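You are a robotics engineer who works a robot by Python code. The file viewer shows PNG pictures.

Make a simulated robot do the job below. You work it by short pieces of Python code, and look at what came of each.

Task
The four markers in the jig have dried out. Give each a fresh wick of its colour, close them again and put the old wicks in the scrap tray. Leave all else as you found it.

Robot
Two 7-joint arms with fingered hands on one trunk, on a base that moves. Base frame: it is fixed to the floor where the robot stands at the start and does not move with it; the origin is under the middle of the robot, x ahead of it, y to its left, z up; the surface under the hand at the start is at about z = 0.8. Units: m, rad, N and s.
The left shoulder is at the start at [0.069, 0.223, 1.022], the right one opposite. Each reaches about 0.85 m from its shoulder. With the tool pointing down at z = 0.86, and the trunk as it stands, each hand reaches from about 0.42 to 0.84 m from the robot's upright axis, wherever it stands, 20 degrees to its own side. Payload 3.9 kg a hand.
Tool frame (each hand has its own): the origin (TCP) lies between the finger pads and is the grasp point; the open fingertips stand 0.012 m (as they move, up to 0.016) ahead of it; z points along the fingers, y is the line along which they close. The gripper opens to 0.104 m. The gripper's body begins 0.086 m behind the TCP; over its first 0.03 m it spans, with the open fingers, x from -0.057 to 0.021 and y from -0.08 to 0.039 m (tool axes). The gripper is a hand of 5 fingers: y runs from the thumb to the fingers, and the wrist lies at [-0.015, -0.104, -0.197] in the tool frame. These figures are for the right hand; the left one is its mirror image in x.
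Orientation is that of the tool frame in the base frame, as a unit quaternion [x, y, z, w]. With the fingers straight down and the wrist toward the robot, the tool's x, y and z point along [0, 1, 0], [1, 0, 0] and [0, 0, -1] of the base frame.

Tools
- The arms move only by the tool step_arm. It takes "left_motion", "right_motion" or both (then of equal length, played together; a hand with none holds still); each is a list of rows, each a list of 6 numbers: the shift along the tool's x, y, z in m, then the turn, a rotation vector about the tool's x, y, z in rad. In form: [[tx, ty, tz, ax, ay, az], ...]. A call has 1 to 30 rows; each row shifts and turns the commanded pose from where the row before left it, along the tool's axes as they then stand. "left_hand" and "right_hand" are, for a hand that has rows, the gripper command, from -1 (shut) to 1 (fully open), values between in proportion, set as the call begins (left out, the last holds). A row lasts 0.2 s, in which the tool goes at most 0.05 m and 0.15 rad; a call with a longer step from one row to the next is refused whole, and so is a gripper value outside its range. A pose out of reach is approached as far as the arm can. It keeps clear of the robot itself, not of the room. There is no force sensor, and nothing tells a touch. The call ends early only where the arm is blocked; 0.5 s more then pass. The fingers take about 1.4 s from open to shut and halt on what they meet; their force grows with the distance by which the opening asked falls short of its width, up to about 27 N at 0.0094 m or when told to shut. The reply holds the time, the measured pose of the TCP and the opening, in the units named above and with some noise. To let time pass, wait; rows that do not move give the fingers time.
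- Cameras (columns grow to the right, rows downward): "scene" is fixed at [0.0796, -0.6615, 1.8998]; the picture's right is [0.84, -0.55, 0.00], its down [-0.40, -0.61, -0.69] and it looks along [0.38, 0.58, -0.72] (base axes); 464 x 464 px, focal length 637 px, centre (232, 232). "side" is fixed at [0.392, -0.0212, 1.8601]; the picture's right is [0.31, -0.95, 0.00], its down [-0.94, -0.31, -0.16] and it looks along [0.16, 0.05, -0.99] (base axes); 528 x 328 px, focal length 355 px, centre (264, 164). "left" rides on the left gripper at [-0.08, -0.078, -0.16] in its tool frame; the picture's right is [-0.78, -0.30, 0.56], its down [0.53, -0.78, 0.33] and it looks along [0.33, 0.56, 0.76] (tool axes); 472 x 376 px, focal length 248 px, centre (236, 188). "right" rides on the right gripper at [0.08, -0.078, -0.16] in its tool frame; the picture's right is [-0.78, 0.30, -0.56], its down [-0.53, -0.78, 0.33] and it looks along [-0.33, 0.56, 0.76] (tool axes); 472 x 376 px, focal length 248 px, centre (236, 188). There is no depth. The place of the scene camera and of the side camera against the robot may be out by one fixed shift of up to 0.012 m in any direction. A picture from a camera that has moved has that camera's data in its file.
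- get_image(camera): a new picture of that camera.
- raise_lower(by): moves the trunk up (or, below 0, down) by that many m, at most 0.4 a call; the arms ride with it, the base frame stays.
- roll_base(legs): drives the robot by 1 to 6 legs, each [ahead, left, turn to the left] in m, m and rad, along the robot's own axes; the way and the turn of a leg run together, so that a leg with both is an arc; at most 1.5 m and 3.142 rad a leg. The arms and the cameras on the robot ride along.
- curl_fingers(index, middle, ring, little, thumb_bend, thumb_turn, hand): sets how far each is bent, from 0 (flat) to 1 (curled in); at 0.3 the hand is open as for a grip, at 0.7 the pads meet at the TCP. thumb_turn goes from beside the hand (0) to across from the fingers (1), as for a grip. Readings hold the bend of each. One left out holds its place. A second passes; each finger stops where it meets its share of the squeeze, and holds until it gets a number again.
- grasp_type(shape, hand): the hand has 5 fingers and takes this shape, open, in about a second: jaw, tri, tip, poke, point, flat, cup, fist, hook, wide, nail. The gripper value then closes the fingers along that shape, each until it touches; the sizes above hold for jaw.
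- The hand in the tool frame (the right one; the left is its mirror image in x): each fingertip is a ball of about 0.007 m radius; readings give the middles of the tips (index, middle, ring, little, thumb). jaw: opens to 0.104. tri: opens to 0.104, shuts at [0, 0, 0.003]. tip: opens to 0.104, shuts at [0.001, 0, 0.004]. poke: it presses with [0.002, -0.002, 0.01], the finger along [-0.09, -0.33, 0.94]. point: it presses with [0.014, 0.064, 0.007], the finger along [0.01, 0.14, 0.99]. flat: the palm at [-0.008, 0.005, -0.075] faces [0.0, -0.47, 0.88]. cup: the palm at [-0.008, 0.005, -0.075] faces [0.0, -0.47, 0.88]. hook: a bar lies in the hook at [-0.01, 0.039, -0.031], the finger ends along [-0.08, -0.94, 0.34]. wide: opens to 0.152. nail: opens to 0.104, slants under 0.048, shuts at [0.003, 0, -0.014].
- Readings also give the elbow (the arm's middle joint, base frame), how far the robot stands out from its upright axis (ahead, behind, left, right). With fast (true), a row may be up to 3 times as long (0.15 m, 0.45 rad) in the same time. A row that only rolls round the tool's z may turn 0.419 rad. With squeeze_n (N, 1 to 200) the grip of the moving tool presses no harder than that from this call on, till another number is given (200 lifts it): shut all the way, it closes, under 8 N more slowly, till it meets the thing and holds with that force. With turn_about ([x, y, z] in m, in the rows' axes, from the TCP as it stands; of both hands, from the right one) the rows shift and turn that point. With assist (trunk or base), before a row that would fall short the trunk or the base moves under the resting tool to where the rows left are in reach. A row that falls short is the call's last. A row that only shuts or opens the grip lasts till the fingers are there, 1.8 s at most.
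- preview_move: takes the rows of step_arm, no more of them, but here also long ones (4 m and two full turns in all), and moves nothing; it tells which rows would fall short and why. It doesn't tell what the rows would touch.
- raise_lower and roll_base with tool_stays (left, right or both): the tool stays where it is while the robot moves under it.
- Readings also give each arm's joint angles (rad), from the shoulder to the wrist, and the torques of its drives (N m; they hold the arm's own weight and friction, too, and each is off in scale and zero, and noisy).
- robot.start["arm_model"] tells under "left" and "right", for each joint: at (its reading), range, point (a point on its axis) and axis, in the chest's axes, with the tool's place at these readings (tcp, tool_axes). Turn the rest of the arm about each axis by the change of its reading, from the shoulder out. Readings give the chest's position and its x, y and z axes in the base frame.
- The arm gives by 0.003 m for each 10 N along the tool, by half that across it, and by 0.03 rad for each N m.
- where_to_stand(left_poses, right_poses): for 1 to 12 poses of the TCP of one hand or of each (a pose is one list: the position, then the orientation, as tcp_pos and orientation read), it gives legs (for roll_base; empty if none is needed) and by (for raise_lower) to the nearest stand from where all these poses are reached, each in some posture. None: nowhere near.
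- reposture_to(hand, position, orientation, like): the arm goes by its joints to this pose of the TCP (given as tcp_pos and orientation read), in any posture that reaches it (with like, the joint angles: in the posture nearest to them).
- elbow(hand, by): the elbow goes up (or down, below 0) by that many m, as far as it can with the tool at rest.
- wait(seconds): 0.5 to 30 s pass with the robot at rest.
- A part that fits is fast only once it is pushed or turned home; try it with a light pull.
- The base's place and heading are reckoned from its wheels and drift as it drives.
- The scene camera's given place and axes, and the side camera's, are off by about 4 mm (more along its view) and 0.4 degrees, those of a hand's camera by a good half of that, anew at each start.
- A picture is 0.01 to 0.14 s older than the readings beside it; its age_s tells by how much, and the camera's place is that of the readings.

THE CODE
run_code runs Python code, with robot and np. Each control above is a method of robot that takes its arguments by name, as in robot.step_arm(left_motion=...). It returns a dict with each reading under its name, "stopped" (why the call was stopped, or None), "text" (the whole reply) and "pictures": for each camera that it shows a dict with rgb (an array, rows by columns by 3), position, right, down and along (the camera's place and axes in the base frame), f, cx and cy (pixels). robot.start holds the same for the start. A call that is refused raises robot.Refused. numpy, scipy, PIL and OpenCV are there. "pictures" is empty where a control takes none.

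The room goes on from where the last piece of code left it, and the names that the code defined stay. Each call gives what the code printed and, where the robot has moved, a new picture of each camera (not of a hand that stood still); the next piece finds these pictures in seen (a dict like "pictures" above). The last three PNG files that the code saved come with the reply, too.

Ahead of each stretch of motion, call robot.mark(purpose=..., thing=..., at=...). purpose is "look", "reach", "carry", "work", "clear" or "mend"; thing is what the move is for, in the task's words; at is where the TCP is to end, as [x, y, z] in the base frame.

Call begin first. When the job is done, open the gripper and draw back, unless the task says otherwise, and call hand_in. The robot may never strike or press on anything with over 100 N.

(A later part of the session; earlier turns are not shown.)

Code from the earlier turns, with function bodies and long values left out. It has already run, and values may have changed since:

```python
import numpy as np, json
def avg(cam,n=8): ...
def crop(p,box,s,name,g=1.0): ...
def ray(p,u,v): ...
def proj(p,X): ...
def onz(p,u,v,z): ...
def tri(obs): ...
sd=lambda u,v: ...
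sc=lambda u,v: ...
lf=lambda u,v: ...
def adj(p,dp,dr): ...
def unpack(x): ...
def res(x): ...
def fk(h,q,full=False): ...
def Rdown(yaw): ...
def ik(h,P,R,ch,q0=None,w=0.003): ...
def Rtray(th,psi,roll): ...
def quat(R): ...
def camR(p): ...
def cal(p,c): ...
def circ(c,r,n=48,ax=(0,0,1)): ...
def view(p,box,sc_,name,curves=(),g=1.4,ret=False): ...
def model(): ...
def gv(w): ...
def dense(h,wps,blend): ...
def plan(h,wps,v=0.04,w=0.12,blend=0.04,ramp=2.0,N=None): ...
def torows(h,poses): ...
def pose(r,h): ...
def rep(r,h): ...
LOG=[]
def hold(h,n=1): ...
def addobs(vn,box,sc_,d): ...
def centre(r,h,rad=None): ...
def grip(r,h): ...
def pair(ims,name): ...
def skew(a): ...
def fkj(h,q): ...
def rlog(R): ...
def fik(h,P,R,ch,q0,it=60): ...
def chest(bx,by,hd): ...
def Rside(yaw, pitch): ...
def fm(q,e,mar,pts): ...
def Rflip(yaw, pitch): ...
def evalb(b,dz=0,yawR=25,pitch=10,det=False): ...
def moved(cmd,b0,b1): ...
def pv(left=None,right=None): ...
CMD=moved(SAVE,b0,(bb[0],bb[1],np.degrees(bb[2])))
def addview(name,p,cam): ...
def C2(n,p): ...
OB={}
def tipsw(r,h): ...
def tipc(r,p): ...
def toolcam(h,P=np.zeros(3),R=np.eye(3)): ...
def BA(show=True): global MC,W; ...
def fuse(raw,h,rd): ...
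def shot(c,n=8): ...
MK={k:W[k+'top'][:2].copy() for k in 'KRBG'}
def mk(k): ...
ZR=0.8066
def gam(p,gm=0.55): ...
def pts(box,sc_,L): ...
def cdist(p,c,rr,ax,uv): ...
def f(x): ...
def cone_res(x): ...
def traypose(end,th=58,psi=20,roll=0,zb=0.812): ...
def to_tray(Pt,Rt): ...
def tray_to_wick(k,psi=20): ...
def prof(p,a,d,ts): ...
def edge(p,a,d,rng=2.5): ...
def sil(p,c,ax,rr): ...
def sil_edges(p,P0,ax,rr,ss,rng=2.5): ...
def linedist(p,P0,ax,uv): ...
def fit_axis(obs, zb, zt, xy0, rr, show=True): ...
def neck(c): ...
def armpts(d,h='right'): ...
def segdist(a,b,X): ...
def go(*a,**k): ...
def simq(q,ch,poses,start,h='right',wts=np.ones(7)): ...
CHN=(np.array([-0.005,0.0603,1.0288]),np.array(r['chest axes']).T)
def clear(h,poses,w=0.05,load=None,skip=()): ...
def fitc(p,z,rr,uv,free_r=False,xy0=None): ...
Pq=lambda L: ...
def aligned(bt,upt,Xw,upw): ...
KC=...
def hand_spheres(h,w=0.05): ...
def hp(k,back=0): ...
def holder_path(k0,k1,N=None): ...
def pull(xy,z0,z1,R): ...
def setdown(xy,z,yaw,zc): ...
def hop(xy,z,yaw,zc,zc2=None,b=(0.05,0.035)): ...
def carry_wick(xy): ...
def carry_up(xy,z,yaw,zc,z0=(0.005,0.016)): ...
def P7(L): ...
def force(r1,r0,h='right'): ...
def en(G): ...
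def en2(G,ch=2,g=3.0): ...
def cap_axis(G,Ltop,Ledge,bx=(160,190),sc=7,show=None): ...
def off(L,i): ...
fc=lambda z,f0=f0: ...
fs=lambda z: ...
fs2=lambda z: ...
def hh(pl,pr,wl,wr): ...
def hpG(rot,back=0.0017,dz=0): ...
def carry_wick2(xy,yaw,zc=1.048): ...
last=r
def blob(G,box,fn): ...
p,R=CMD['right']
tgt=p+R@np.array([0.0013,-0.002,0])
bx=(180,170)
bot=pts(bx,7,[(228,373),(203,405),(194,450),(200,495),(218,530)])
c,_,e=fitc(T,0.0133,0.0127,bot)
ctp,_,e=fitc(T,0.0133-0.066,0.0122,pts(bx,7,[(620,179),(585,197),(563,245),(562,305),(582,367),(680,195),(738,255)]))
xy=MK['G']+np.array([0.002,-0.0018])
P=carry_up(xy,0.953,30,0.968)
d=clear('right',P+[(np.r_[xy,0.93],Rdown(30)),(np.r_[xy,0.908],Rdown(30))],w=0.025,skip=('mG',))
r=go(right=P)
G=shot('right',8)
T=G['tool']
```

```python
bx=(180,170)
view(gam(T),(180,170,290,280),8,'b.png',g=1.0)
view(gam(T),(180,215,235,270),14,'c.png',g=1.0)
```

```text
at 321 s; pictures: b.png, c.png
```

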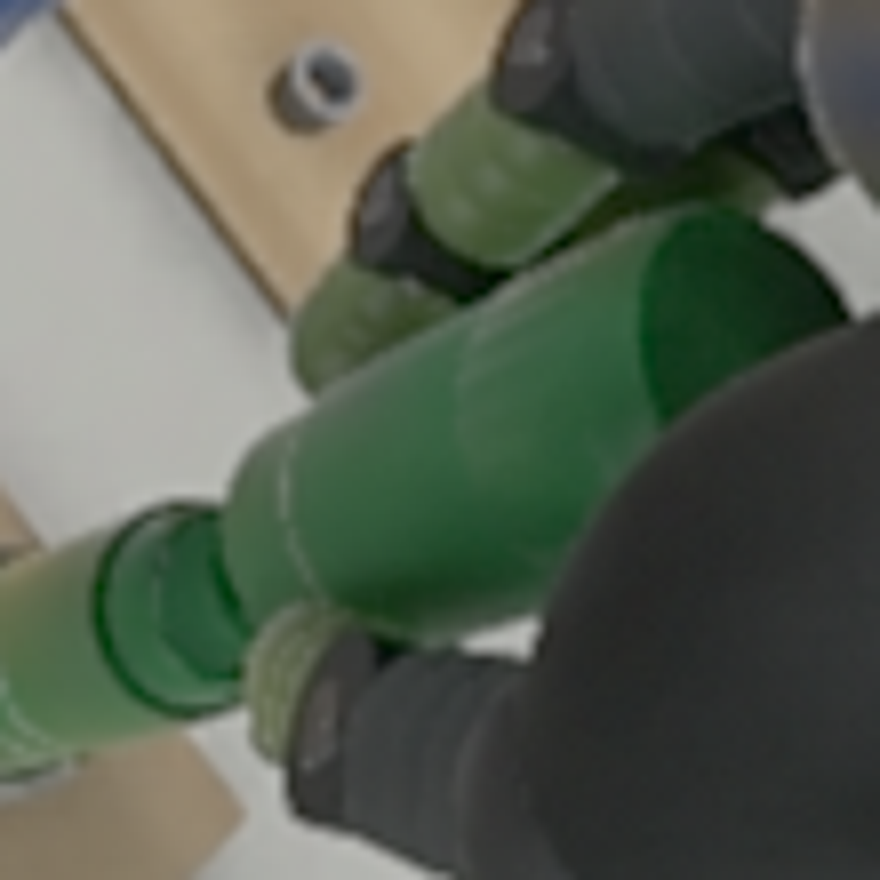

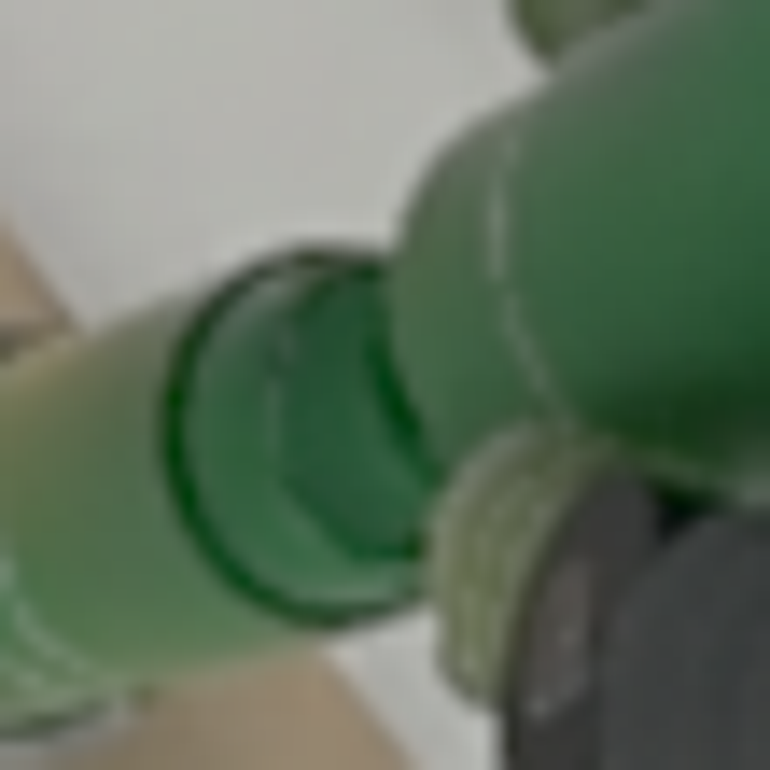

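```python
b14=(180,215)
sk=pts(b14,14,[(480,124),(435,165),(403,220),(389,285),(395,350),(415,415),(440,462)])
sh=pts(b14,14,[(330,243),(260,258),(205,305),(170,365),(160,430),(172,500),(205,560),(260,610),(330,632),(390,620)])
tp_=pts((180,170),8,[(705,205),(668,225),(645,275),(641,345),(664,422),(770,222),(820,270),(850,318)])
zt=0.9526
for zb in (0.0115,0.0133):
    c,_,e=fitc(T,zb,0.0127,sk); ctp,_,e2=fitc(T,zb-0.066,0.0122,tp_); print(zb,'skirt',c*1e3,e,'top',ctp*1e3,e2)
cs,rs,e=fitc(T,zt-0.905,0.0123,sh,free_r=True); print('shoulder tool',cs*1e3,rs,e)
cs,rs,e=fitc(T,zt-0.905,0.0123,sh); print('shoulder tool',cs*1e3,rs,e)
cw,rs,e=fitc(G,0.905,0.0123,sh); print('shoulder world',cw,MK['G'],e)
so=pts((150,170),6,[(105,432),(60,460),(32,505),(28,550),(50,595),(100,617)])
for z in (0.811,0.815): print('socket base',z,fitc(G,z,0.0172,so),fitc(T,zt-z,0.0172,so)[0]*1e3)
ba=pts((150,170),6,[(140,440),(112,480),(112,525),(140,568),(185,585)])
print('barrel at rim',fitc(G,0.849,0.0123,ba),fitc(T,zt-0.849,0.0123,ba)[0]*1e3)
c,_,e=fitc(T,0.0125,0.0127,sk); ctp,_,e2=fitc(T,0.0125-0.066,0.0122,tp_)
view(gam(T),(150,170,290,310),6,'b.png',curves=[circ((*c,0.0125),0.0127),circ((*c,0.0),0.0137),circ((*ctp,0.0125-0.066),0.0122),circ((*cs,zt-0.905),0.0123),circ((*cs,zt-0.927),0.0095)],g=1.0)
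```

```text
0.0115 skirt [ 0.4019 -1.4382] 0.145171109916917 top [ 2.7173 -0.5563] 1.0393527879497562
0.0133 skirt [-0.2787 -0.6788] 0.18366911645030526 top [1.6114 0.8879] 0.8819322793852877
shoulder tool [-2.2395 -1.2805] 0.012567795514365735 0.17326638689508683
shoulder tool [-1.9907 -1.4743] 0.0123 0.4366321560823669
shoulder world [ 0.5122 -0.0545] [ 0.512 -0.053] 0.4409316624565055
socket base 0.811 (array([ 0.5135, -0.0541]), 0.0172, np.float64(1.224847383004231)) [-2.0923 -0.7122]
socket base 0.815 (array([ 0.5123, -0.0538]), 0.0172, np.float64(1.047664406992466)) [-1.2482 -1.6019]
barrel at rim (array([ 0.5109, -0.054 ]), 0.0123, np.float64(1.3913100853924991)) [-0.7806 -2.7548]
at 321 s; pictures: b.png
```

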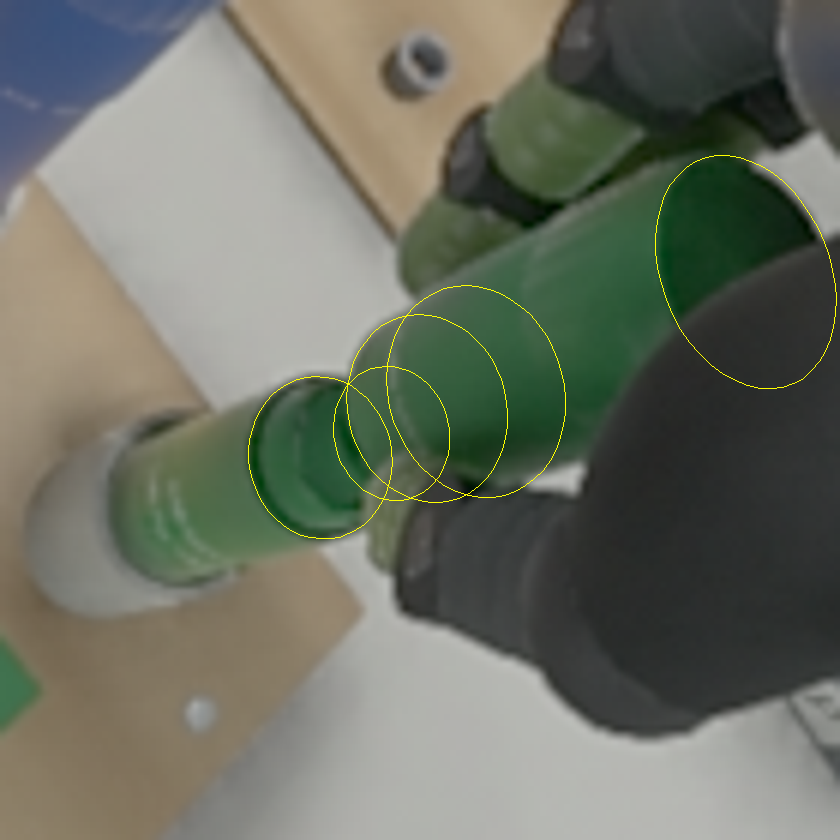

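```python
p,R=CMD['right']
Xw=p+R@np.array([-0.0020,-0.0014,0.0476])
bt=(-0.0004,-0.0007,0.0135); upt=(0.0019,0.0016,-0.066)
fc=aligned(bt,upt,Xw,(0,0,1)); print(Xw,fc(0.905))
P=[fc(z) for z in (0.938,0.933,0.927,0.921,0.915,0.910,0.907)]
clear('right',P+[fc(0.896)],w=0.025,skip=('mG',))
robot.mark(purpose='carry',thing='green marker cone with cap',at=fc(0.907)[0].tolist())
r0=last
r=go(right=P); grip(r,'right'); print('F',force(r,r0))
G=shot('right',8); T=G['tool']
pair([view(gam(T),(170,190,270,290),7,'',g=1.0,ret=True),view(en2(T),(170,190,270,290),7,'',g=1.0,ret=True)],'b.png')
```

```text
[ 0.5138 -0.0573  0.9054] (array([ 0.5141, -0.0571,  0.9185]), array([[-0.5001,  0.8659,  0.0066],
       [ 0.8655,  0.4996,  0.037 ],
       [ 0.0288,  0.0242, -0.9993]]))
right 8 rows; nearest: [('mB', 41, 'row', 0, 's', 2), ('sockG', 50, 'row', 7, 's', 20), ('sockB', 68, 'row', 7, 's', 0), ('jig3', 95, 'row', 7, 's', 20)]
   forearm 161 mm from G (row 7), table 231 mm; end elbow [ 0.302 -0.395  1.041] margin 0.41 j4
right t 322.4 pos [ 0.5133 -0.0541  0.9213] err mm [-0.8  3.   0.8] rot mrad [ 3. -5. -3.] w 0.0184 stop None
   tips [[8.9, 15.3, 3.9], [-9.0, 14.8, 2.7], [0.4, -18.2, 2.8]] q [1.939, 1.194, -1.45, 2.093, -1.785, 1.23, -2.429] tau [9.48, -2.0, 7.08, -0.86, -0.25, -0.44, 0.19]
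   centre in tool mm [ 0.4 -0.4] dia 21.7 world [ 0.5136 -0.0569  0.9205]
F [-0.1489 -0.4514 -1.6521]
at 322 s; pictures: scene, right, side, b.png
```

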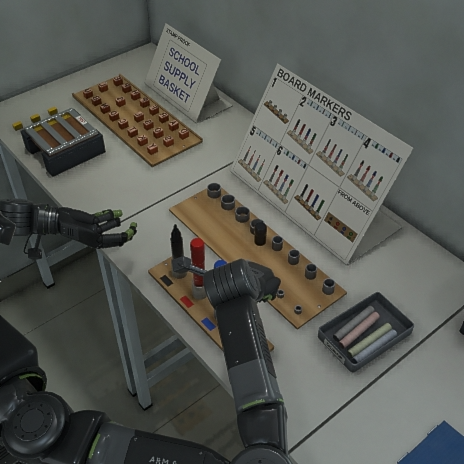

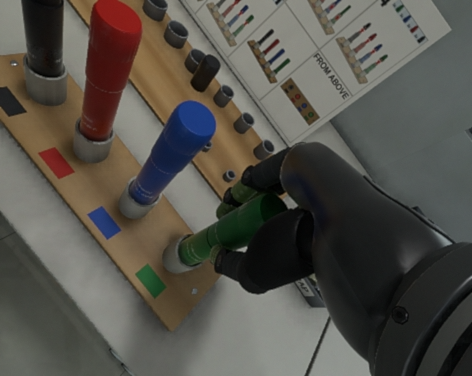

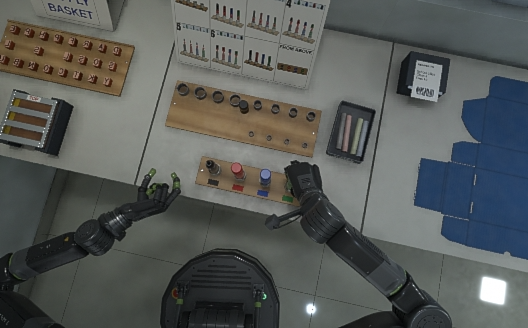

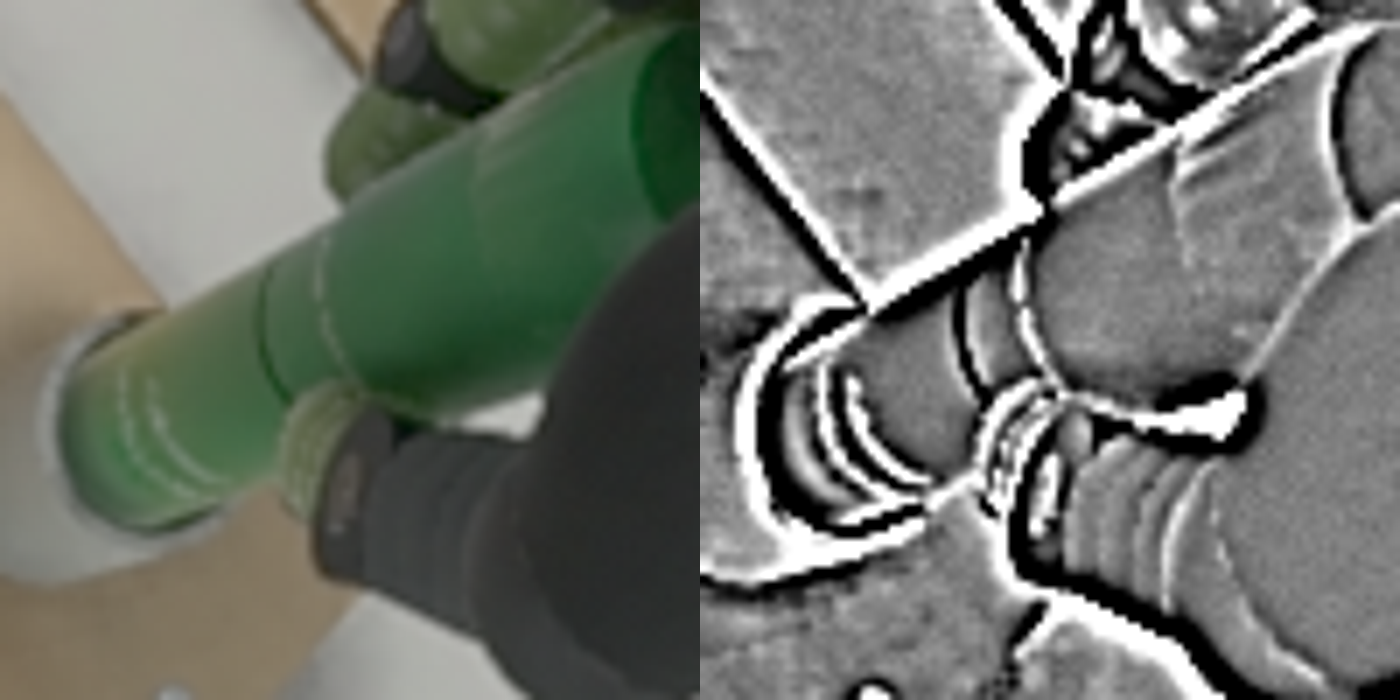

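```python
P=[fc(z) for z in (0.905,0.902,0.899,0.897,0.897)]
robot.mark(purpose='work',thing='green marker cone',at=P[-1][0].tolist())
r0=last
r=go(right=P,sq=16); grip(r,'right'); print('F',force(r,r0))
G=shot('right',8); T=G['tool']
pair([view(gam(T),(170,190,270,290),7,'',g=1.0,ret=True),view(en2(T),(170,190,270,290),7,'',g=1.0,ret=True)],'b.png')
```

```text
right t 323.5 pos [ 0.5122 -0.0554  0.9181] err mm [-1.9  1.7  7.6] rot mrad [  8. -12.  -0.] w 0.0178 stop None
   tips [[7.4, 13.8, 4.0], [-9.3, 14.0, 3.1], [0.4, -18.2, 2.8]] q [1.927, 1.199, -1.452, 2.098, -1.799, 1.215, -2.428] tau [4.46, -1.72, 2.34, -0.64, 0.0, 0.58, -0.06]
   centre in tool mm [-1.1 -1.1] dia 20.3 world [ 0.5137 -0.0586  0.9105]
F [  2.0248   0.1281 -12.1992]
at 324 s; pictures: scene, side, b.png
```

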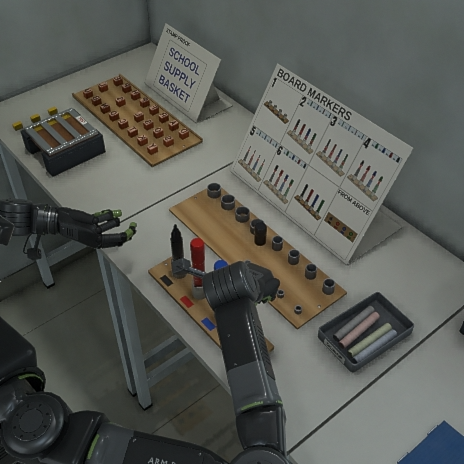

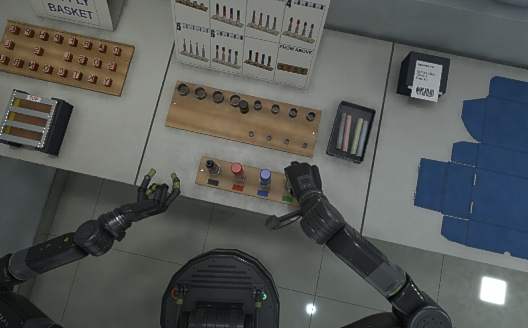

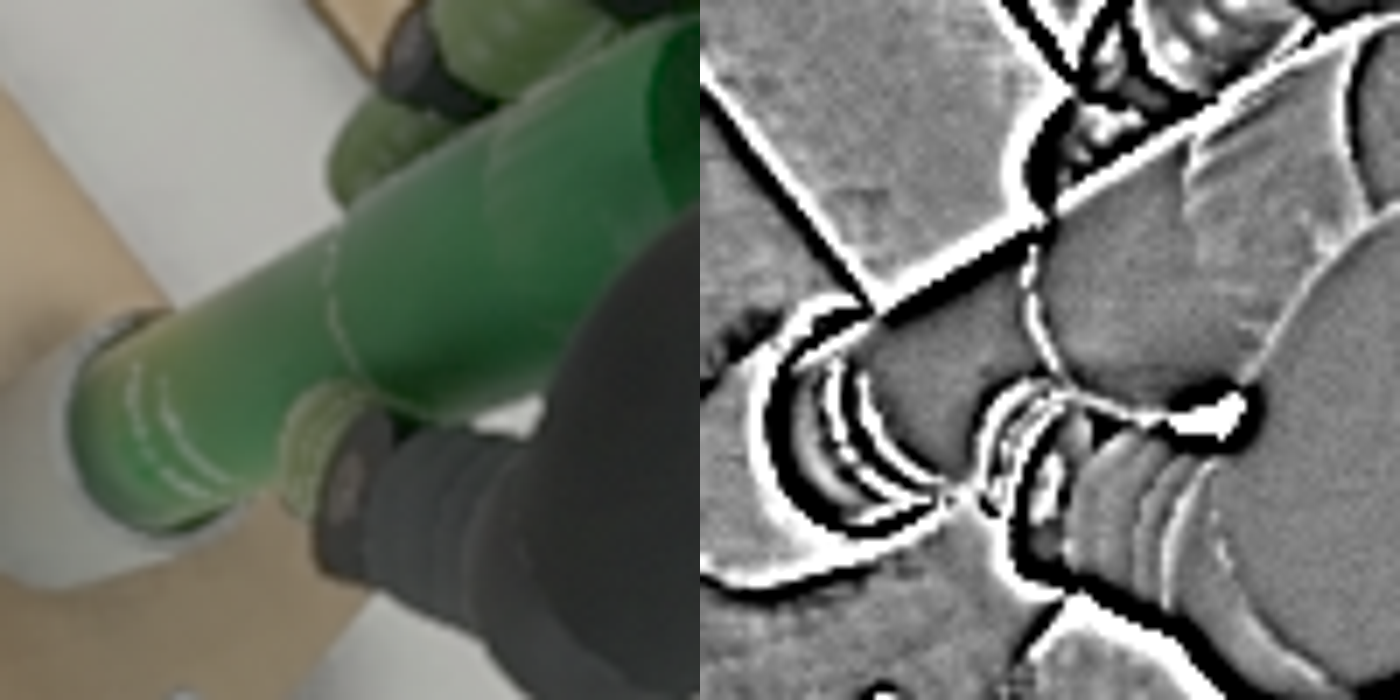

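```python
G0=G
P=[fc(z) for z in (0.902,0.907,0.911,0.912)]
robot.mark(purpose='work',thing='green marker cone',at=P[-1][0].tolist())
r=go(right=P); grip(r,'right'); print('F',force(r,r0))
G=shot('right',8); T=G['tool']
pair([view(gam(T),(160,190,260,290),7,'',g=1.0,ret=True),view(en2(T),(160,190,260,290),7,'',g=1.0,ret=True)],'b.png')
pair([view(gam(G0),(160,190,260,290),7,'',g=1.0,ret=True),view(en2(G0),(160,190,260,290),7,'',g=1.0,ret=True)],'a.png')
```

```text
right t 324.6 pos [ 0.5136 -0.055   0.9251] err mm [-0.5  2.1 -0.4] rot mrad [ 3. -5. -0.] w 0.0153 stop None
   tips [[7.4, 13.8, 4.0], [-10.2, 15.3, 3.9], [0.1, -16.6, 2.5]] q [1.941, 1.19, -1.438, 2.087, -1.775, 1.244, -2.435] tau [10.67, -2.66, 8.93, -1.58, -0.35, -0.6, 0.06]
   centre in tool mm [-2.6  0.1] dia 19.9 world [ 0.5155 -0.0593  0.9254]
F [-0.2976 -0.5627  3.4083]
at 325 s; pictures: scene, right, side, b.png, a.png
```

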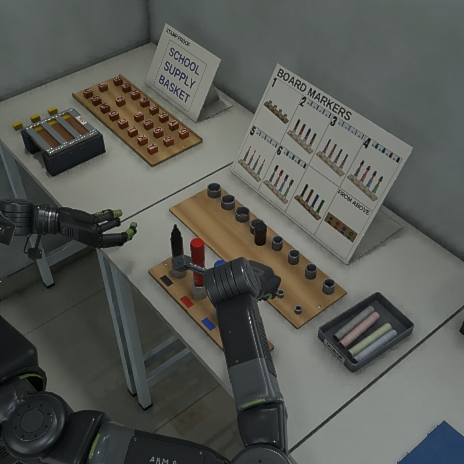

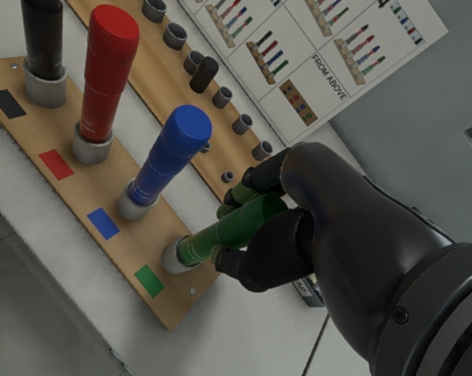

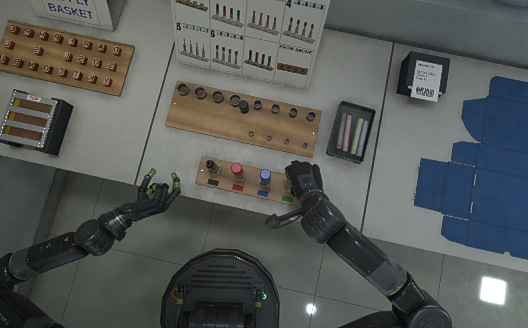

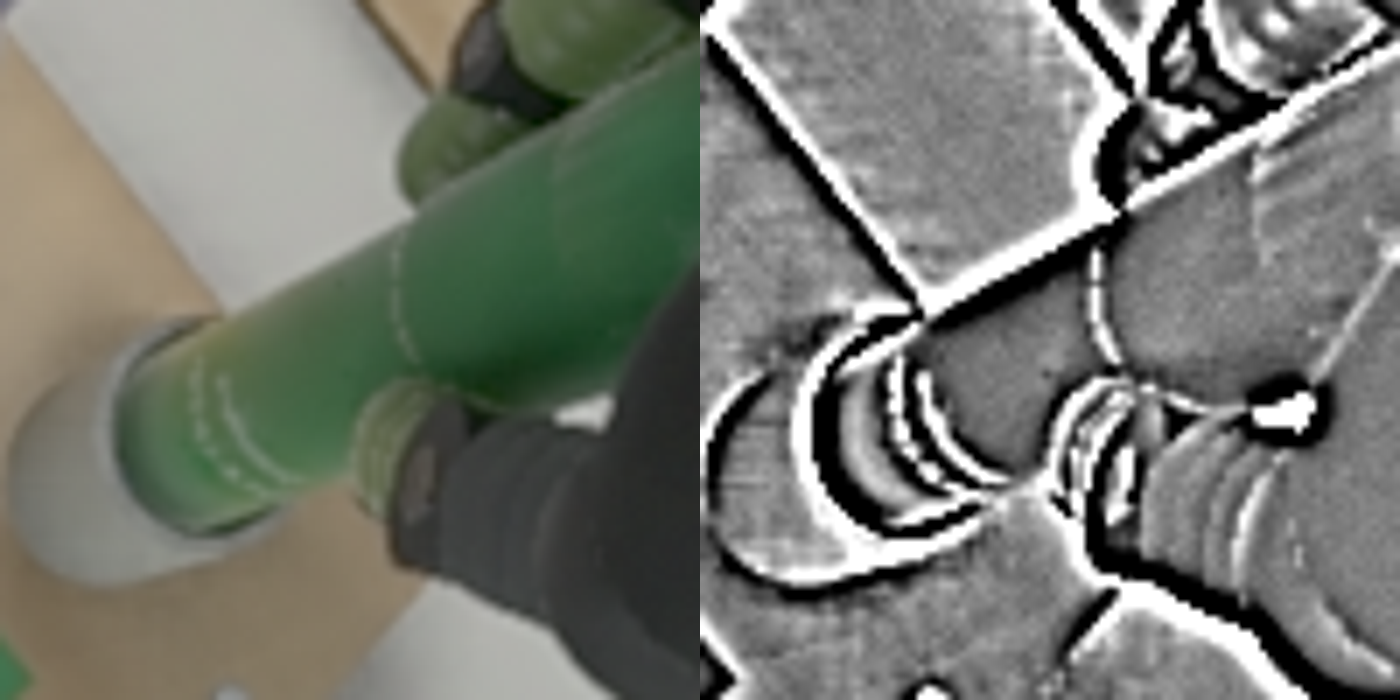

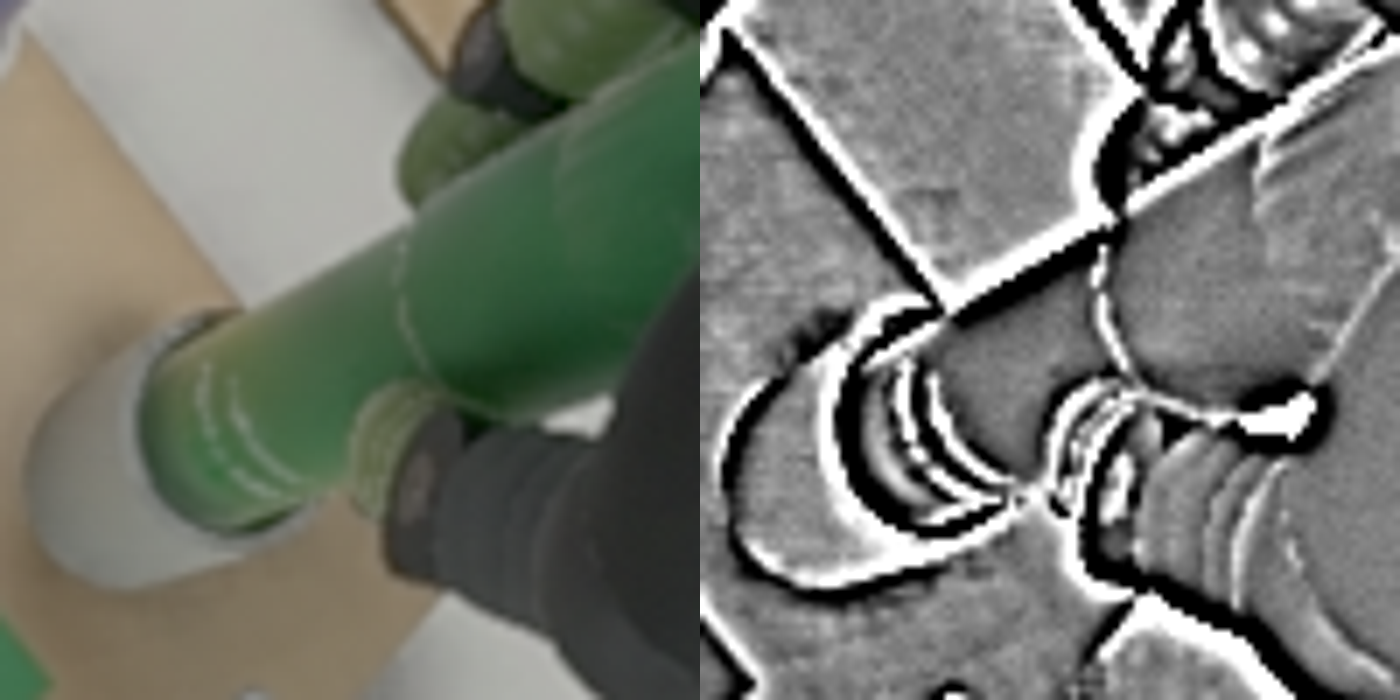

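```python
P=[fc(z) for z in (0.908,0.9045)]
robot.mark(purpose='carry',thing='green marker',at=P[-1][0].tolist())
r=go(right=P,sq=10); grip(r,'right'); print('F',force(r,r0))
OB['mG']=(*MK['G'],0.0137,0.971)
p,R=CMD['right']; print(KC)
for yaw in (30,40,50):
    ps=p+R@np.array([-0.0025,0,0])
    wps=[((*ps[:2],p[2]+0.004),None),((*ps[:2],1.005),None),((*KC[:2],0.99),Rdown(yaw)),((*KC[:2],0.885),None)]
    P=plan('right',wps,blend=[0.002,0.02,0.06])
    print(yaw); clear('right',P+[(np.r_[KC[:2],0.847],Rdown(yaw))],w=0.046,skip=('capK',))
```

```text
right t 325.5 pos [ 0.5136 -0.0549  0.9204] err mm [-0.5  2.2  2.4] rot mrad [ 6. -7. -3.] w 0.018 stop None
   tips [[8.9, 13.3, 3.9], [-8.4, 15.0, 3.3], [-0.9, -17.5, 2.9]] q [1.927, 1.197, -1.442, 2.098, -1.791, 1.23, -2.429] tau [8.81, -1.99, 6.37, -1.1, -0.3, -0.36, 0.13]
   centre in tool mm [-1.2 -0.5] dia 20.1 world [ 0.5143 -0.0583  0.918 ]
F [ 0.9903  0.2258 -1.92  ]
[0.6949 0.1504]
30
right 15 rows; nearest: [('L4', 6, 'row', 14, 's', 0), ('mG', 9, 'row', 0, 's', 43), ('sockwB', 25, 'row', 14, 's', 10), ('table', 36, 'row', 14, 's', 0)]
   forearm 9 mm from G (row 14), table 178 mm; end elbow [ 0.419 -0.145  1.028] margin 0.26 j7
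40
right 15 rows; nearest: [('L4', 6, 'row', 14, 's', 0), ('mG', 9, 'row', 0, 's', 43), ('sockwB', 30, 'row', 14, 's', 10), ('table', 36, 'row', 14, 's', 0)]
   forearm 7 mm from G (row 14), table 172 mm; end elbow [ 0.419 -0.148  1.022] margin 0.02 j7
50
right 15 rows; nearest: [('L4', 6, 'row', 14, 's', 0), ('mG', 9, 'row', 0, 's', 43), ('sockwB', 25, 'row', 14, 's', 20), ('table', 36, 'row', 14, 's', 0)]
   forearm 5 mm from G (row 14), table 170 mm; end elbow [ 0.419 -0.143  1.02 ] margin 0.00 j7
at 326 s; pictures: scene, right, side
```

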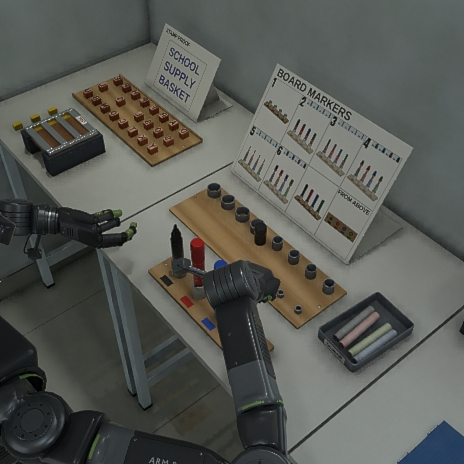

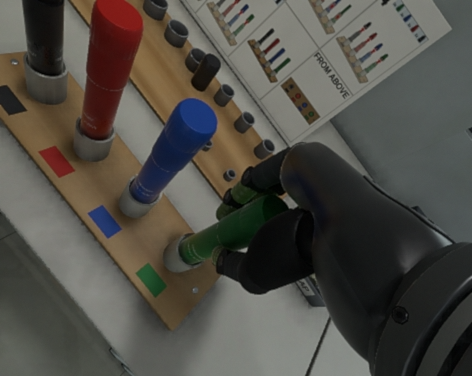

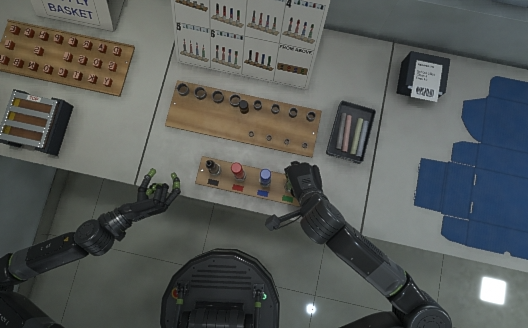

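```python
p,R=CMD['right']
ps=p+R@np.array([-0.0022,0,0])
pre=[(p+[0,0,0.001],R),(p+[0,0,0.002],R),(np.r_[ps[:2],p[2]+0.006],R)]
sv=CMD['right']; CMD['right']=list(pre[-1])
kc=np.array(KC[:2])+np.array([0.0015,-0.0018])
P=plan('right',[((*ps[:2],1.012),None),((*kc,0.99),Rdown(30)),((*kc,0.888),None)],blend=[0.022,0.06],ramp=1.5); CMD['right']=sv
P=pre+P
for q in P: print(q[0])
d=clear('right',P,w=0.046); assert d>0.02
robot.mark(purpose='clear',thing='green marker',at=[*ps[:2],1.0])
k=next(i for i,q in enumerate(P) if q[0][2]>0.995); print(k)
```

```text
[ 0.5141 -0.0571  0.919 ]
[ 0.5141 -0.0571  0.92  ]
[ 0.5152 -0.059   0.924 ]
[ 0.5152 -0.059   0.9363]
[ 0.5152 -0.059   0.9709]
[ 0.5198 -0.0537  1.0072]
[ 0.5446 -0.0253  1.0084]
[0.5698 0.0036 1.0054]
[0.595  0.0325 1.0023]
[0.6202 0.0614 0.9992]
[0.6454 0.0903 0.9962]
[0.6706 0.1191 0.9924]
[0.6911 0.1426 0.972 ]
[0.6964 0.1486 0.9349]
[0.6964 0.1486 0.9003]
[0.6964 0.1486 0.888 ]
right 16 rows; nearest: [('mG', 7, 'row', 0, 's', 43), ('capK', 22, 'row', 15, 's', 20), ('mB', 41, 'row', 7, 's', 20), ('L4', 47, 'row', 15, 's', 0)]
   forearm 34 mm from G (row 15), table 198 mm; end elbow [ 0.418 -0.143  1.047] margin 0.26 j7
5
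at 326 s; pictures: none, as the robot has not moved
```

```python
robot.mark(purpose='clear',thing='green marker',at=P[1][0].tolist())
r=go(right=P[:2],rh=gv(0.046),quiet=True)
robot.mark(purpose='reach',thing='black cap',at=P[-1][0].tolist())
r=go(right=P[2:]); print(r['right_elbow'] if 'right_elbow' in r else [k for k in r if 'elbow' in k])
G=shot('right',8); T=G['tool']
view(gam(T),(170,190,270,290),7,'b.png',g=1.0)
```

```text
right t 330.5 pos [0.6951 0.1492 0.8899] err mm [-1.3  0.6  1.9] rot mrad [-1. -2. -0.] w 0.046 stop None
   tips [[8.8, 29.9, 3.9], [-9.9, 30.5, 3.6], [-0.5, -30.8, 2.7]] q [1.874, 0.339, -1.527, 0.998, -1.813, 1.093, -2.674] tau [18.49, -1.02, 7.25, -0.14, -0.11, -0.75, 0.03]
[0.4168, -0.1497, 1.051]
at 330 s; pictures: scene, right, side, b.png
```

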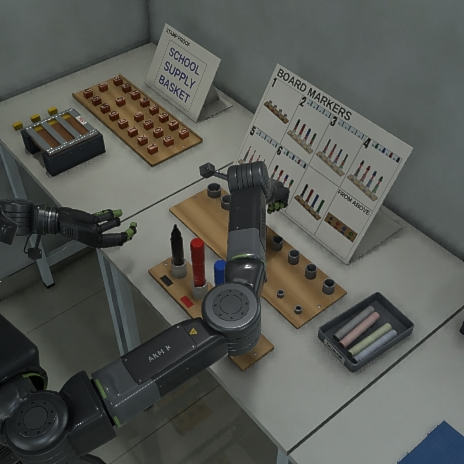

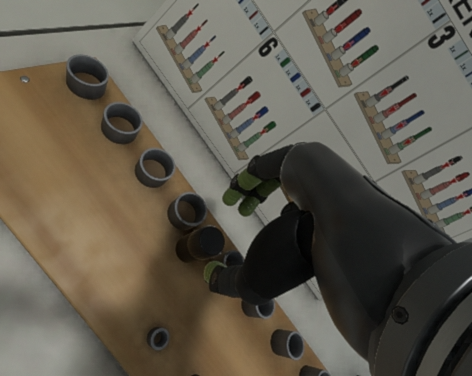

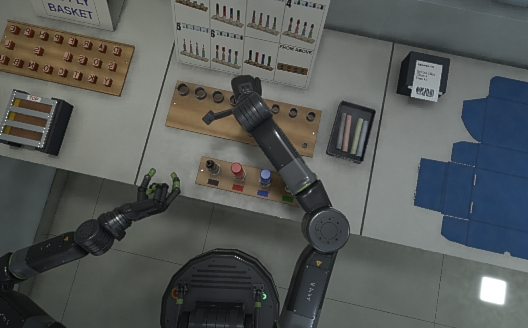

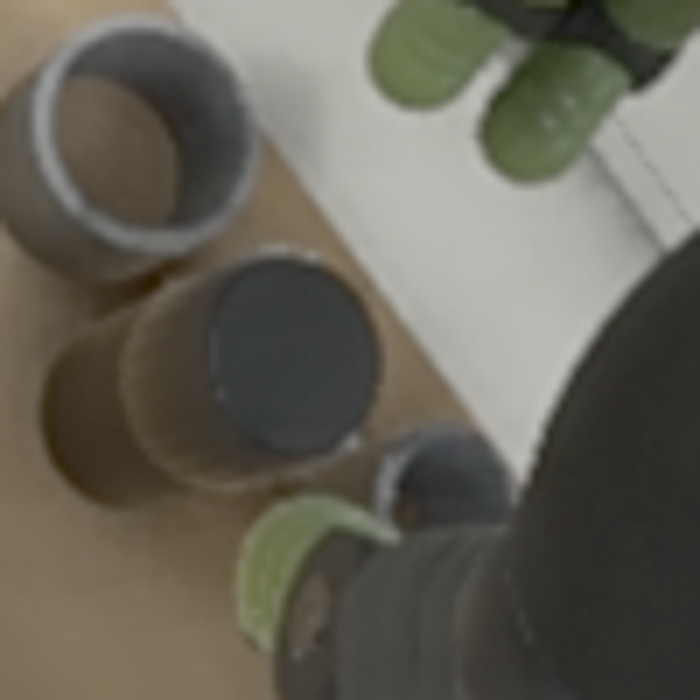

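```python
bx=(170,190)
top=pts(bx,7,[(280,255),(335,270),(370,315),(380,365),(360,420),(300,455),(245,435),(215,385),(212,325),(235,275)])
bot=pts(bx,7,[(80,340),(52,375),(42,415),(52,460),(80,492),(110,505)])
zt=0.8895
ct,_,e=fitc(T,zt-0.860,0.0122,top); cb,_,e2=fitc(T,zt-ZR,0.0137,bot); print(ct*1e3,e,cb*1e3,e2, fitc(T,zt-0.860,0.0122,top,free_r=True))
p,R=CMD['right']
for z in (0.847,0.850,0.852):
    tgt=np.r_[(p+R@np.r_[(ct+cb)/2-[0,-0.0005],0])[:2],z]
    clear('right',plan('right',[(tgt,None)],v=0.02),w=0.046,skip=('capK',))
print(tgt)
# forearm geometry at the two earlier touches
for c_,r_ in LOG:
    if r_['stopped']: print(r_['t'],r_['stopped'],r_['right_elbow'],r_['right_tcp_pos'])
for c_,r_ in LOG:
    if r_['right_tcp_pos'][0]>0.6 and r_['right_tcp_pos'][1]>0.05 and r_['right_tcp_pos'][2]<0.9:
        S=simq(r_['right_joint angles'],CHN,[tuple(c_['right'])],c_['right'],'right'); Pj=S[-1][1]
        X=np.r_[MK['G'],0.971]
        print(r_['t'],r_['right_tcp_pos'],r_['right_elbow'],'d34 %.0f d45 %.0f'%(segdist(Pj[3],Pj[4],X)[0]*1e3,segdist(Pj[4],Pj[5],X)[0]*1e3))
```

```text
[-0.2956  0.0445] 0.3714496508226841 [-1.7649  0.91  ] 0.3274603363916162 (array([-0.0003,  0.    ]), np.float64(0.012204807656522485), np.float64(0.37582529916158014))
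right 5 rows; nearest: [('L4', 6, 'row', 4, 's', 0), ('sockwB', 24, 'row', 4, 's', 10), ('table', 36, 'row', 4, 's', 0), ('s1', 44, 'row', 4, 's', 21)]
   forearm 16 mm from G (row 4), table 183 mm; end elbow [ 0.418 -0.148  1.033] margin 0.32 j7
right 4 rows; nearest: [('L4', 9, 'row', 3, 's', 0), ('sockwB', 24, 'row', 3, 's', 10), ('table', 39, 'row', 3, 's', 0), ('s1', 45, 'row', 3, 's', 20)]
   forearm 17 mm from G (row 3), table 185 mm; end elbow [ 0.418 -0.148  1.034] margin 0.33 j7
right 4 rows; nearest: [('L4', 11, 'row', 3, 's', 0), ('sockwB', 25, 'row', 3, 's', 10), ('table', 41, 'row', 3, 's', 0), ('s1', 46, 'row', 3, 's', 20)]
   forearm 18 mm from G (row 3), table 186 mm; end elbow [ 0.418 -0.148  1.035] margin 0.33 j7
[0.6977 0.1482 0.852 ]
81.6 stopped in row 4 (right hand): the arm was blocked; the commanded pose is now the measured one [0.414, -0.1691, 0.9778] [0.6421, 0.1532, 0.8729]
29.4 [0.6391, 0.2114, 0.8474] [0.4124, -0.1212, 1.0052] d34 60 d45 60
40.4 [0.635, 0.1549, 0.8351] [0.4148, -0.184, 0.9884] d34 71 d45 48
41.1 [0.6343, 0.1568, 0.834] [0.4144, -0.1813, 0.9934] d34 71 d45 49
79.5 [0.6385, 0.1518, 0.8814] [0.4123, -0.1595, 0.972] d34 60 d45 52
81.6 [0.6421, 0.1532, 0.8729] [0.414, -0.1691, 0.9778] d34 65 d45 55
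83.7 [0.642, 0.1527, 0.8733] [0.4139, -0.173, 0.979] d34 65 d45 55
85.0 [0.642, 0.1528, 0.8732] [0.4138, -0.1748, 0.9782] d34 68 d45 54
87.8 [0.6378, 0.1511, 0.8315] [0.4141, -0.185, 1.0538] d34 99 d45 72
89.5 [0.6379, 0.1511, 0.8319] [0.4141, -0.185, 1.0538] d34 99 d45 72
98.7 [0.639, 0.2135, 0.8797] [0.4126, -0.123, 1.0733] d34 119 d45 119
99.9 [0.6752, 0.1741, 0.8811] [0.4124, -0.138, 1.0689] d34 111 d45 109
111.7 [0.6265, 0.2238, 0.8451] [0.4151, -0.1221, 1.0675] d34 102 d45 102
113.4 [0.6265, 0.2237, 0.8454] [0.4104, -0.1171, 1.0621] d34 102 d45 102
122.2 [0.6214, 0.1616, 0.834] [0.4107, -0.1846, 1.05] d34 101 d45 78
124.0 [0.6214, 0.1613, 0.832] [0.4128, -0.1827, 1.0516] d34 100 d45 77
155.6 [0.621, 0.1634, 0.8802] [0.4156, -0.1841, 1.0551] d34 114 d45 103
157.1 [0.6199, 0.1623, 0.8321] [0.4148, -0.1837, 1.0333] d34 91 d45 70
158.9 [0.6198, 0.1618, 0.8319] [0.4148, -0.1837, 1.0333] d34 91 d45 71
169.7 [0.6229, 0.2255, 0.884] [0.4109, -0.1143, 1.063] d34 109 d45 109
171.0 [0.623, 0.229, 0.8484] [0.4144, -0.1131, 1.0439] d34 88 d45 88
172.6 [0.623, 0.229, 0.8482] [0.4144, -0.1131, 1.0439] d34 88 d45 88
191.3 [0.6179, 0.1653, 0.8569] [0.4129, -0.1839, 1.0503] d34 105 d45 91
193.1 [0.618, 0.1651, 0.8568] [0.4129, -0.1839, 1.0503] d34 105 d45 90
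226.2 [0.6194, 0.1623, 0.897] [0.4072, -0.1795, 1.0896] d34 140 d45 127
227.4 [0.6197, 0.1634, 0.8585] [0.4103, -0.178, 1.0773] d34 117 d45 98
229.0 [0.6197, 0.1634, 0.8586] [0.4103, -0.178, 1.0773] d34 117 d45 98
330.5 [0.6951, 0.1492, 0.8899] [0.4168, -0.1497, 1.051] d34 100 d45 97
at 330 s; pictures: none, as the robot has not moved
```

```python
p,R=CMD['right']
tgt=np.r_[(p+R@np.array([-0.0008,0.0005,0]))[:2],0.847]
P=plan('right',[(tgt,None)],v=0.02)
robot.mark(purpose='reach',thing='black cap',at=tgt.tolist())
r0=last
r=go(right=P); print(r['right_elbow'],force(r,r0))
G=shot('right',8); T=G['tool']
view(gam(T),(170,180,280,290),7,'b.png',g=1.0)
```

```text
right t 331.7 pos [0.6976 0.1495 0.848 ] err mm [0.4 1.3 1. ] rot mrad [-1. -2. -0.] w 0.046 stop None
   tips [[8.8, 29.9, 3.9], [-9.9, 30.5, 3.6], [-0.5, -30.8, 2.7]] q [1.812, 0.346, -1.55, 1.014, -1.852, 1.028, -2.648] tau [18.74, -0.91, 6.8, -0.16, -0.26, -0.73, 0.02]
[0.4193, -0.1506, 1.0344] [ 0.4007 -0.2888  0.0035]
at 332 s; pictures: scene, right, side, b.png
```

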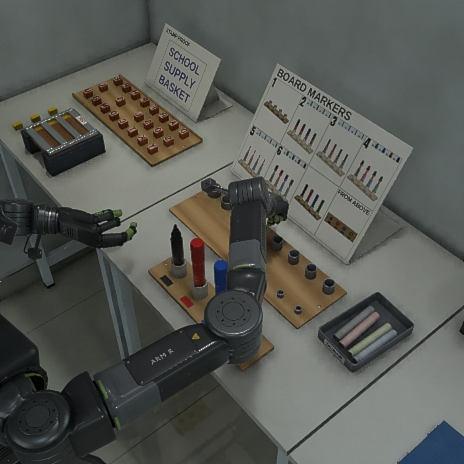

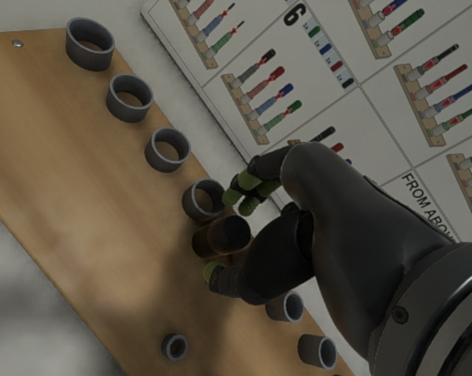

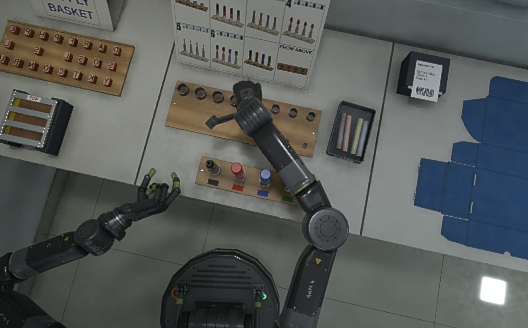

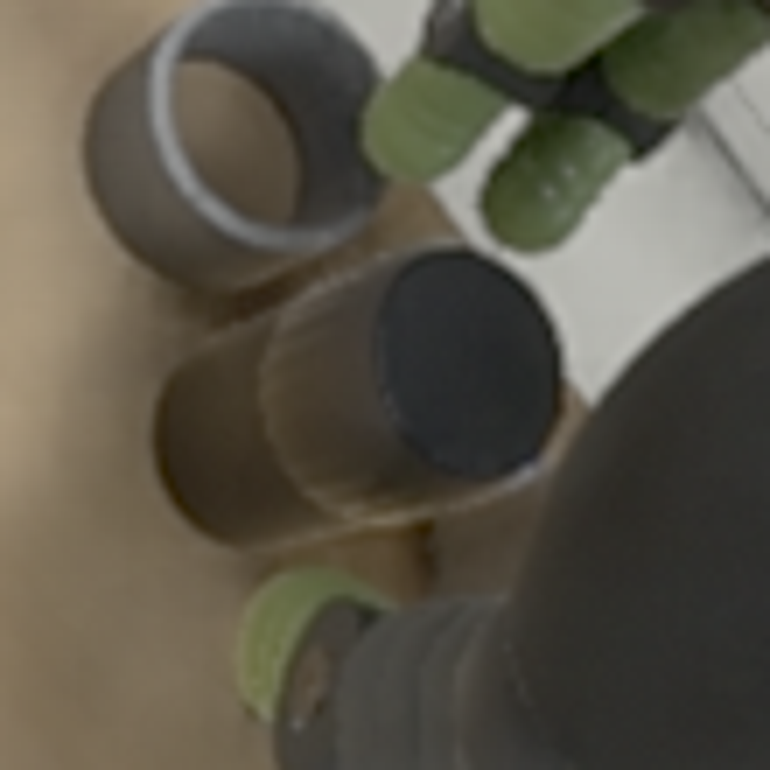

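```python
bx=(170,180)
top=pts(bx,7,[(445,247),(505,265),(548,315),(562,380),(545,445),(480,480),(420,455),(382,390),(378,320),(400,268)])
bot=pts(bx,7,[(195,353),(165,390),(155,440),(168,492),(205,535),(240,548)])
zt=0.848
ct,_,e=fitc(T,zt-0.860,0.0122,top); cb,_,e2=fitc(T,zt-ZR,0.0137,bot); print(ct*1e3,e,cb*1e3,e2)
assert np.abs(ct-[0,-0.0005]).max()<0.0022
r=go(right=hold('right',1),rh=-1,sq=9); grip(r,'right')
OB.pop('capK',None)
xy=MK['K']+np.array([0.002,-0.0018])
P=carry_up(xy,1.013,30,1.035)
clear('right',P,w=0.025,load=(0.0416,0.0137))
clear('right',P+[(np.r_[xy,0.98],Rdown(30)),(np.r_[xy,0.953],Rdown(30))],w=0.025,skip=('mK',))
print(min(hh(CMD['left'],q,0.104,0.025) for q in P+[(np.r_[xy,0.953],Rdown(30))]))
go(right=P,prev=True)
G=shot('right',8); T=G['tool']
view(gam(T),(170,180,280,290),7,'b.png',g=1.0)
```

```text
[ 1.0903 -1.3834] 0.45080756782014786 [-0.5714 -0.1606] 0.11008300474721654
right t 333.3 pos [0.6971 0.1498 0.8486] err mm [-0.1  1.6  1.6] rot mrad [-1. -2. -0.] w 0.0194 stop None
   tips [[9.5, 16.4, 4.0], [-9.0, 14.2, 4.1], [0.9, -21.9, 2.4]] q [1.812, 0.346, -1.55, 1.012, -1.852, 1.03, -2.648] tau [19.34, -0.95, 6.96, 0.06, -0.14, -0.46, 0.03]
   centre in tool mm [ 2.3 -2.1] dia 25.7 world [0.6942 0.1491 0.847 ]
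right 13 rows; nearest: [('table', 1, 'row', 0, 's', 91), ('mK', 2, 'row', 12, 's', 91), ('L4', 9, 'row', 0, 's', 0), ('sockwB', 14, 'row', 0, 's', 84)]
   forearm 18 mm from G (row 0), table 185 mm; end elbow [ 0.394 -0.19   1.138] margin 0.21 j7
right 15 rows; nearest: [('L4', 9, 'row', 0, 's', 0), ('sockwB', 18, 'row', 0, 's', 10), ('mR', 22, 'row', 14, 's', 59), ('table', 39, 'row', 0, 's', 0)]
   forearm 18 mm from G (row 0), table 185 mm; end elbow [ 0.402 -0.197  1.11 ] margin 0.21 j7
(np.float64(63.7), np.int64(10), np.int64(20))
13 rows: every row is in reach
right fingertips at the last pose, as now bent (base frame): [[0.501, 0.185, 1.009], [0.508, 0.168, 1.009], [0.497, 0.144, 1.071], [0.502, 0.134, 1.077], [0.472, 0.158, 1.01]]
at 333 s; pictures: scene, right, side, b.png
```

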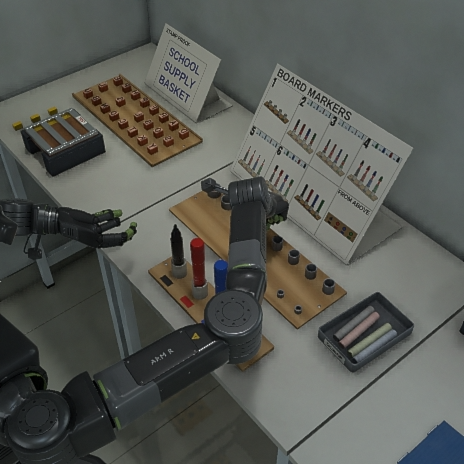

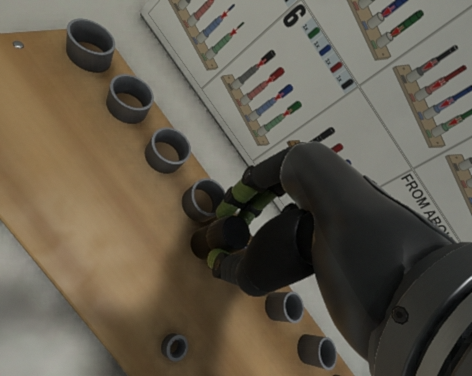

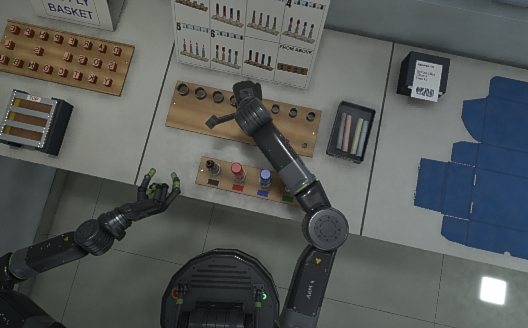

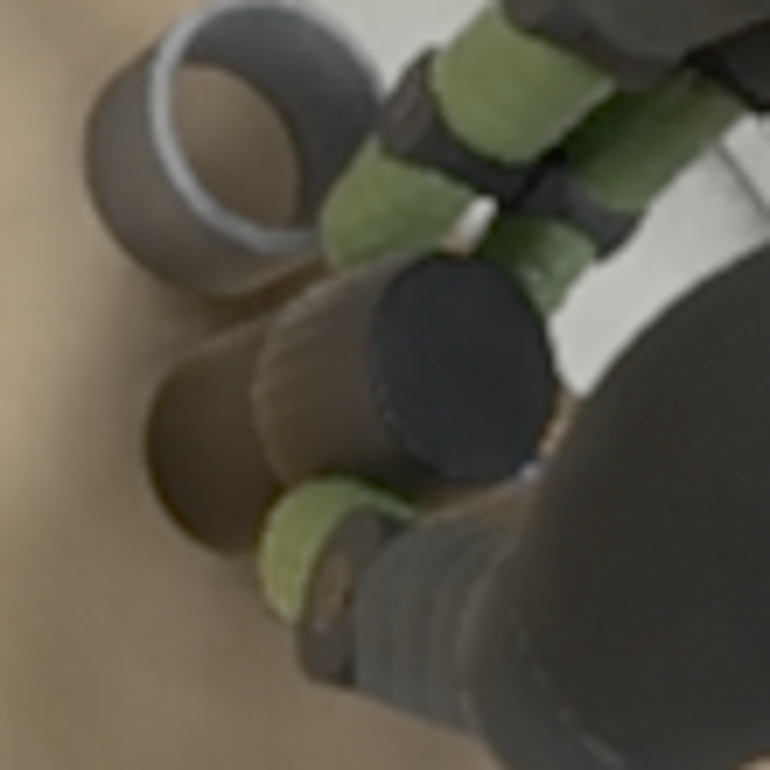

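```python
xy=MK['K']+np.array([0.003,-0.0018])
P=carry_up(xy,1.015,30,1.037)
robot.mark(purpose='carry',thing='black cap',at=[*xy,1.015])
r=go(right=P); grip(r,'right'); print(r['right_elbow'])
G=shot('right',8); T=G['tool']
view(gam(T),(140,190,260,300),7,'b.png',g=1.0)
view(en(T),(160,215,220,275),13,'c.png',g=1.0)
```

```text
right t 336.3 pos [0.4937 0.1709 1.0163] err mm [0.5 2.9 1.3] rot mrad [-1. -2. -0.] w 0.0183 stop None
   tips [[8.6, 14.9, 3.9], [-9.0, 14.2, 4.1], [0.2, -21.7, 3.2]] q [2.155, 0.449, -1.445, 1.693, -1.747, 1.471, -2.119] tau [14.53, -0.46, 8.41, -1.88, -0.45, -0.28, 0.03]
   centre in tool mm [ 0.5 -2.5] dia 24.4 world [0.4908 0.1672 1.015 ]
[0.3932, -0.1852, 1.1374]
at 336 s; pictures: scene, right, side, b.png, c.png
```

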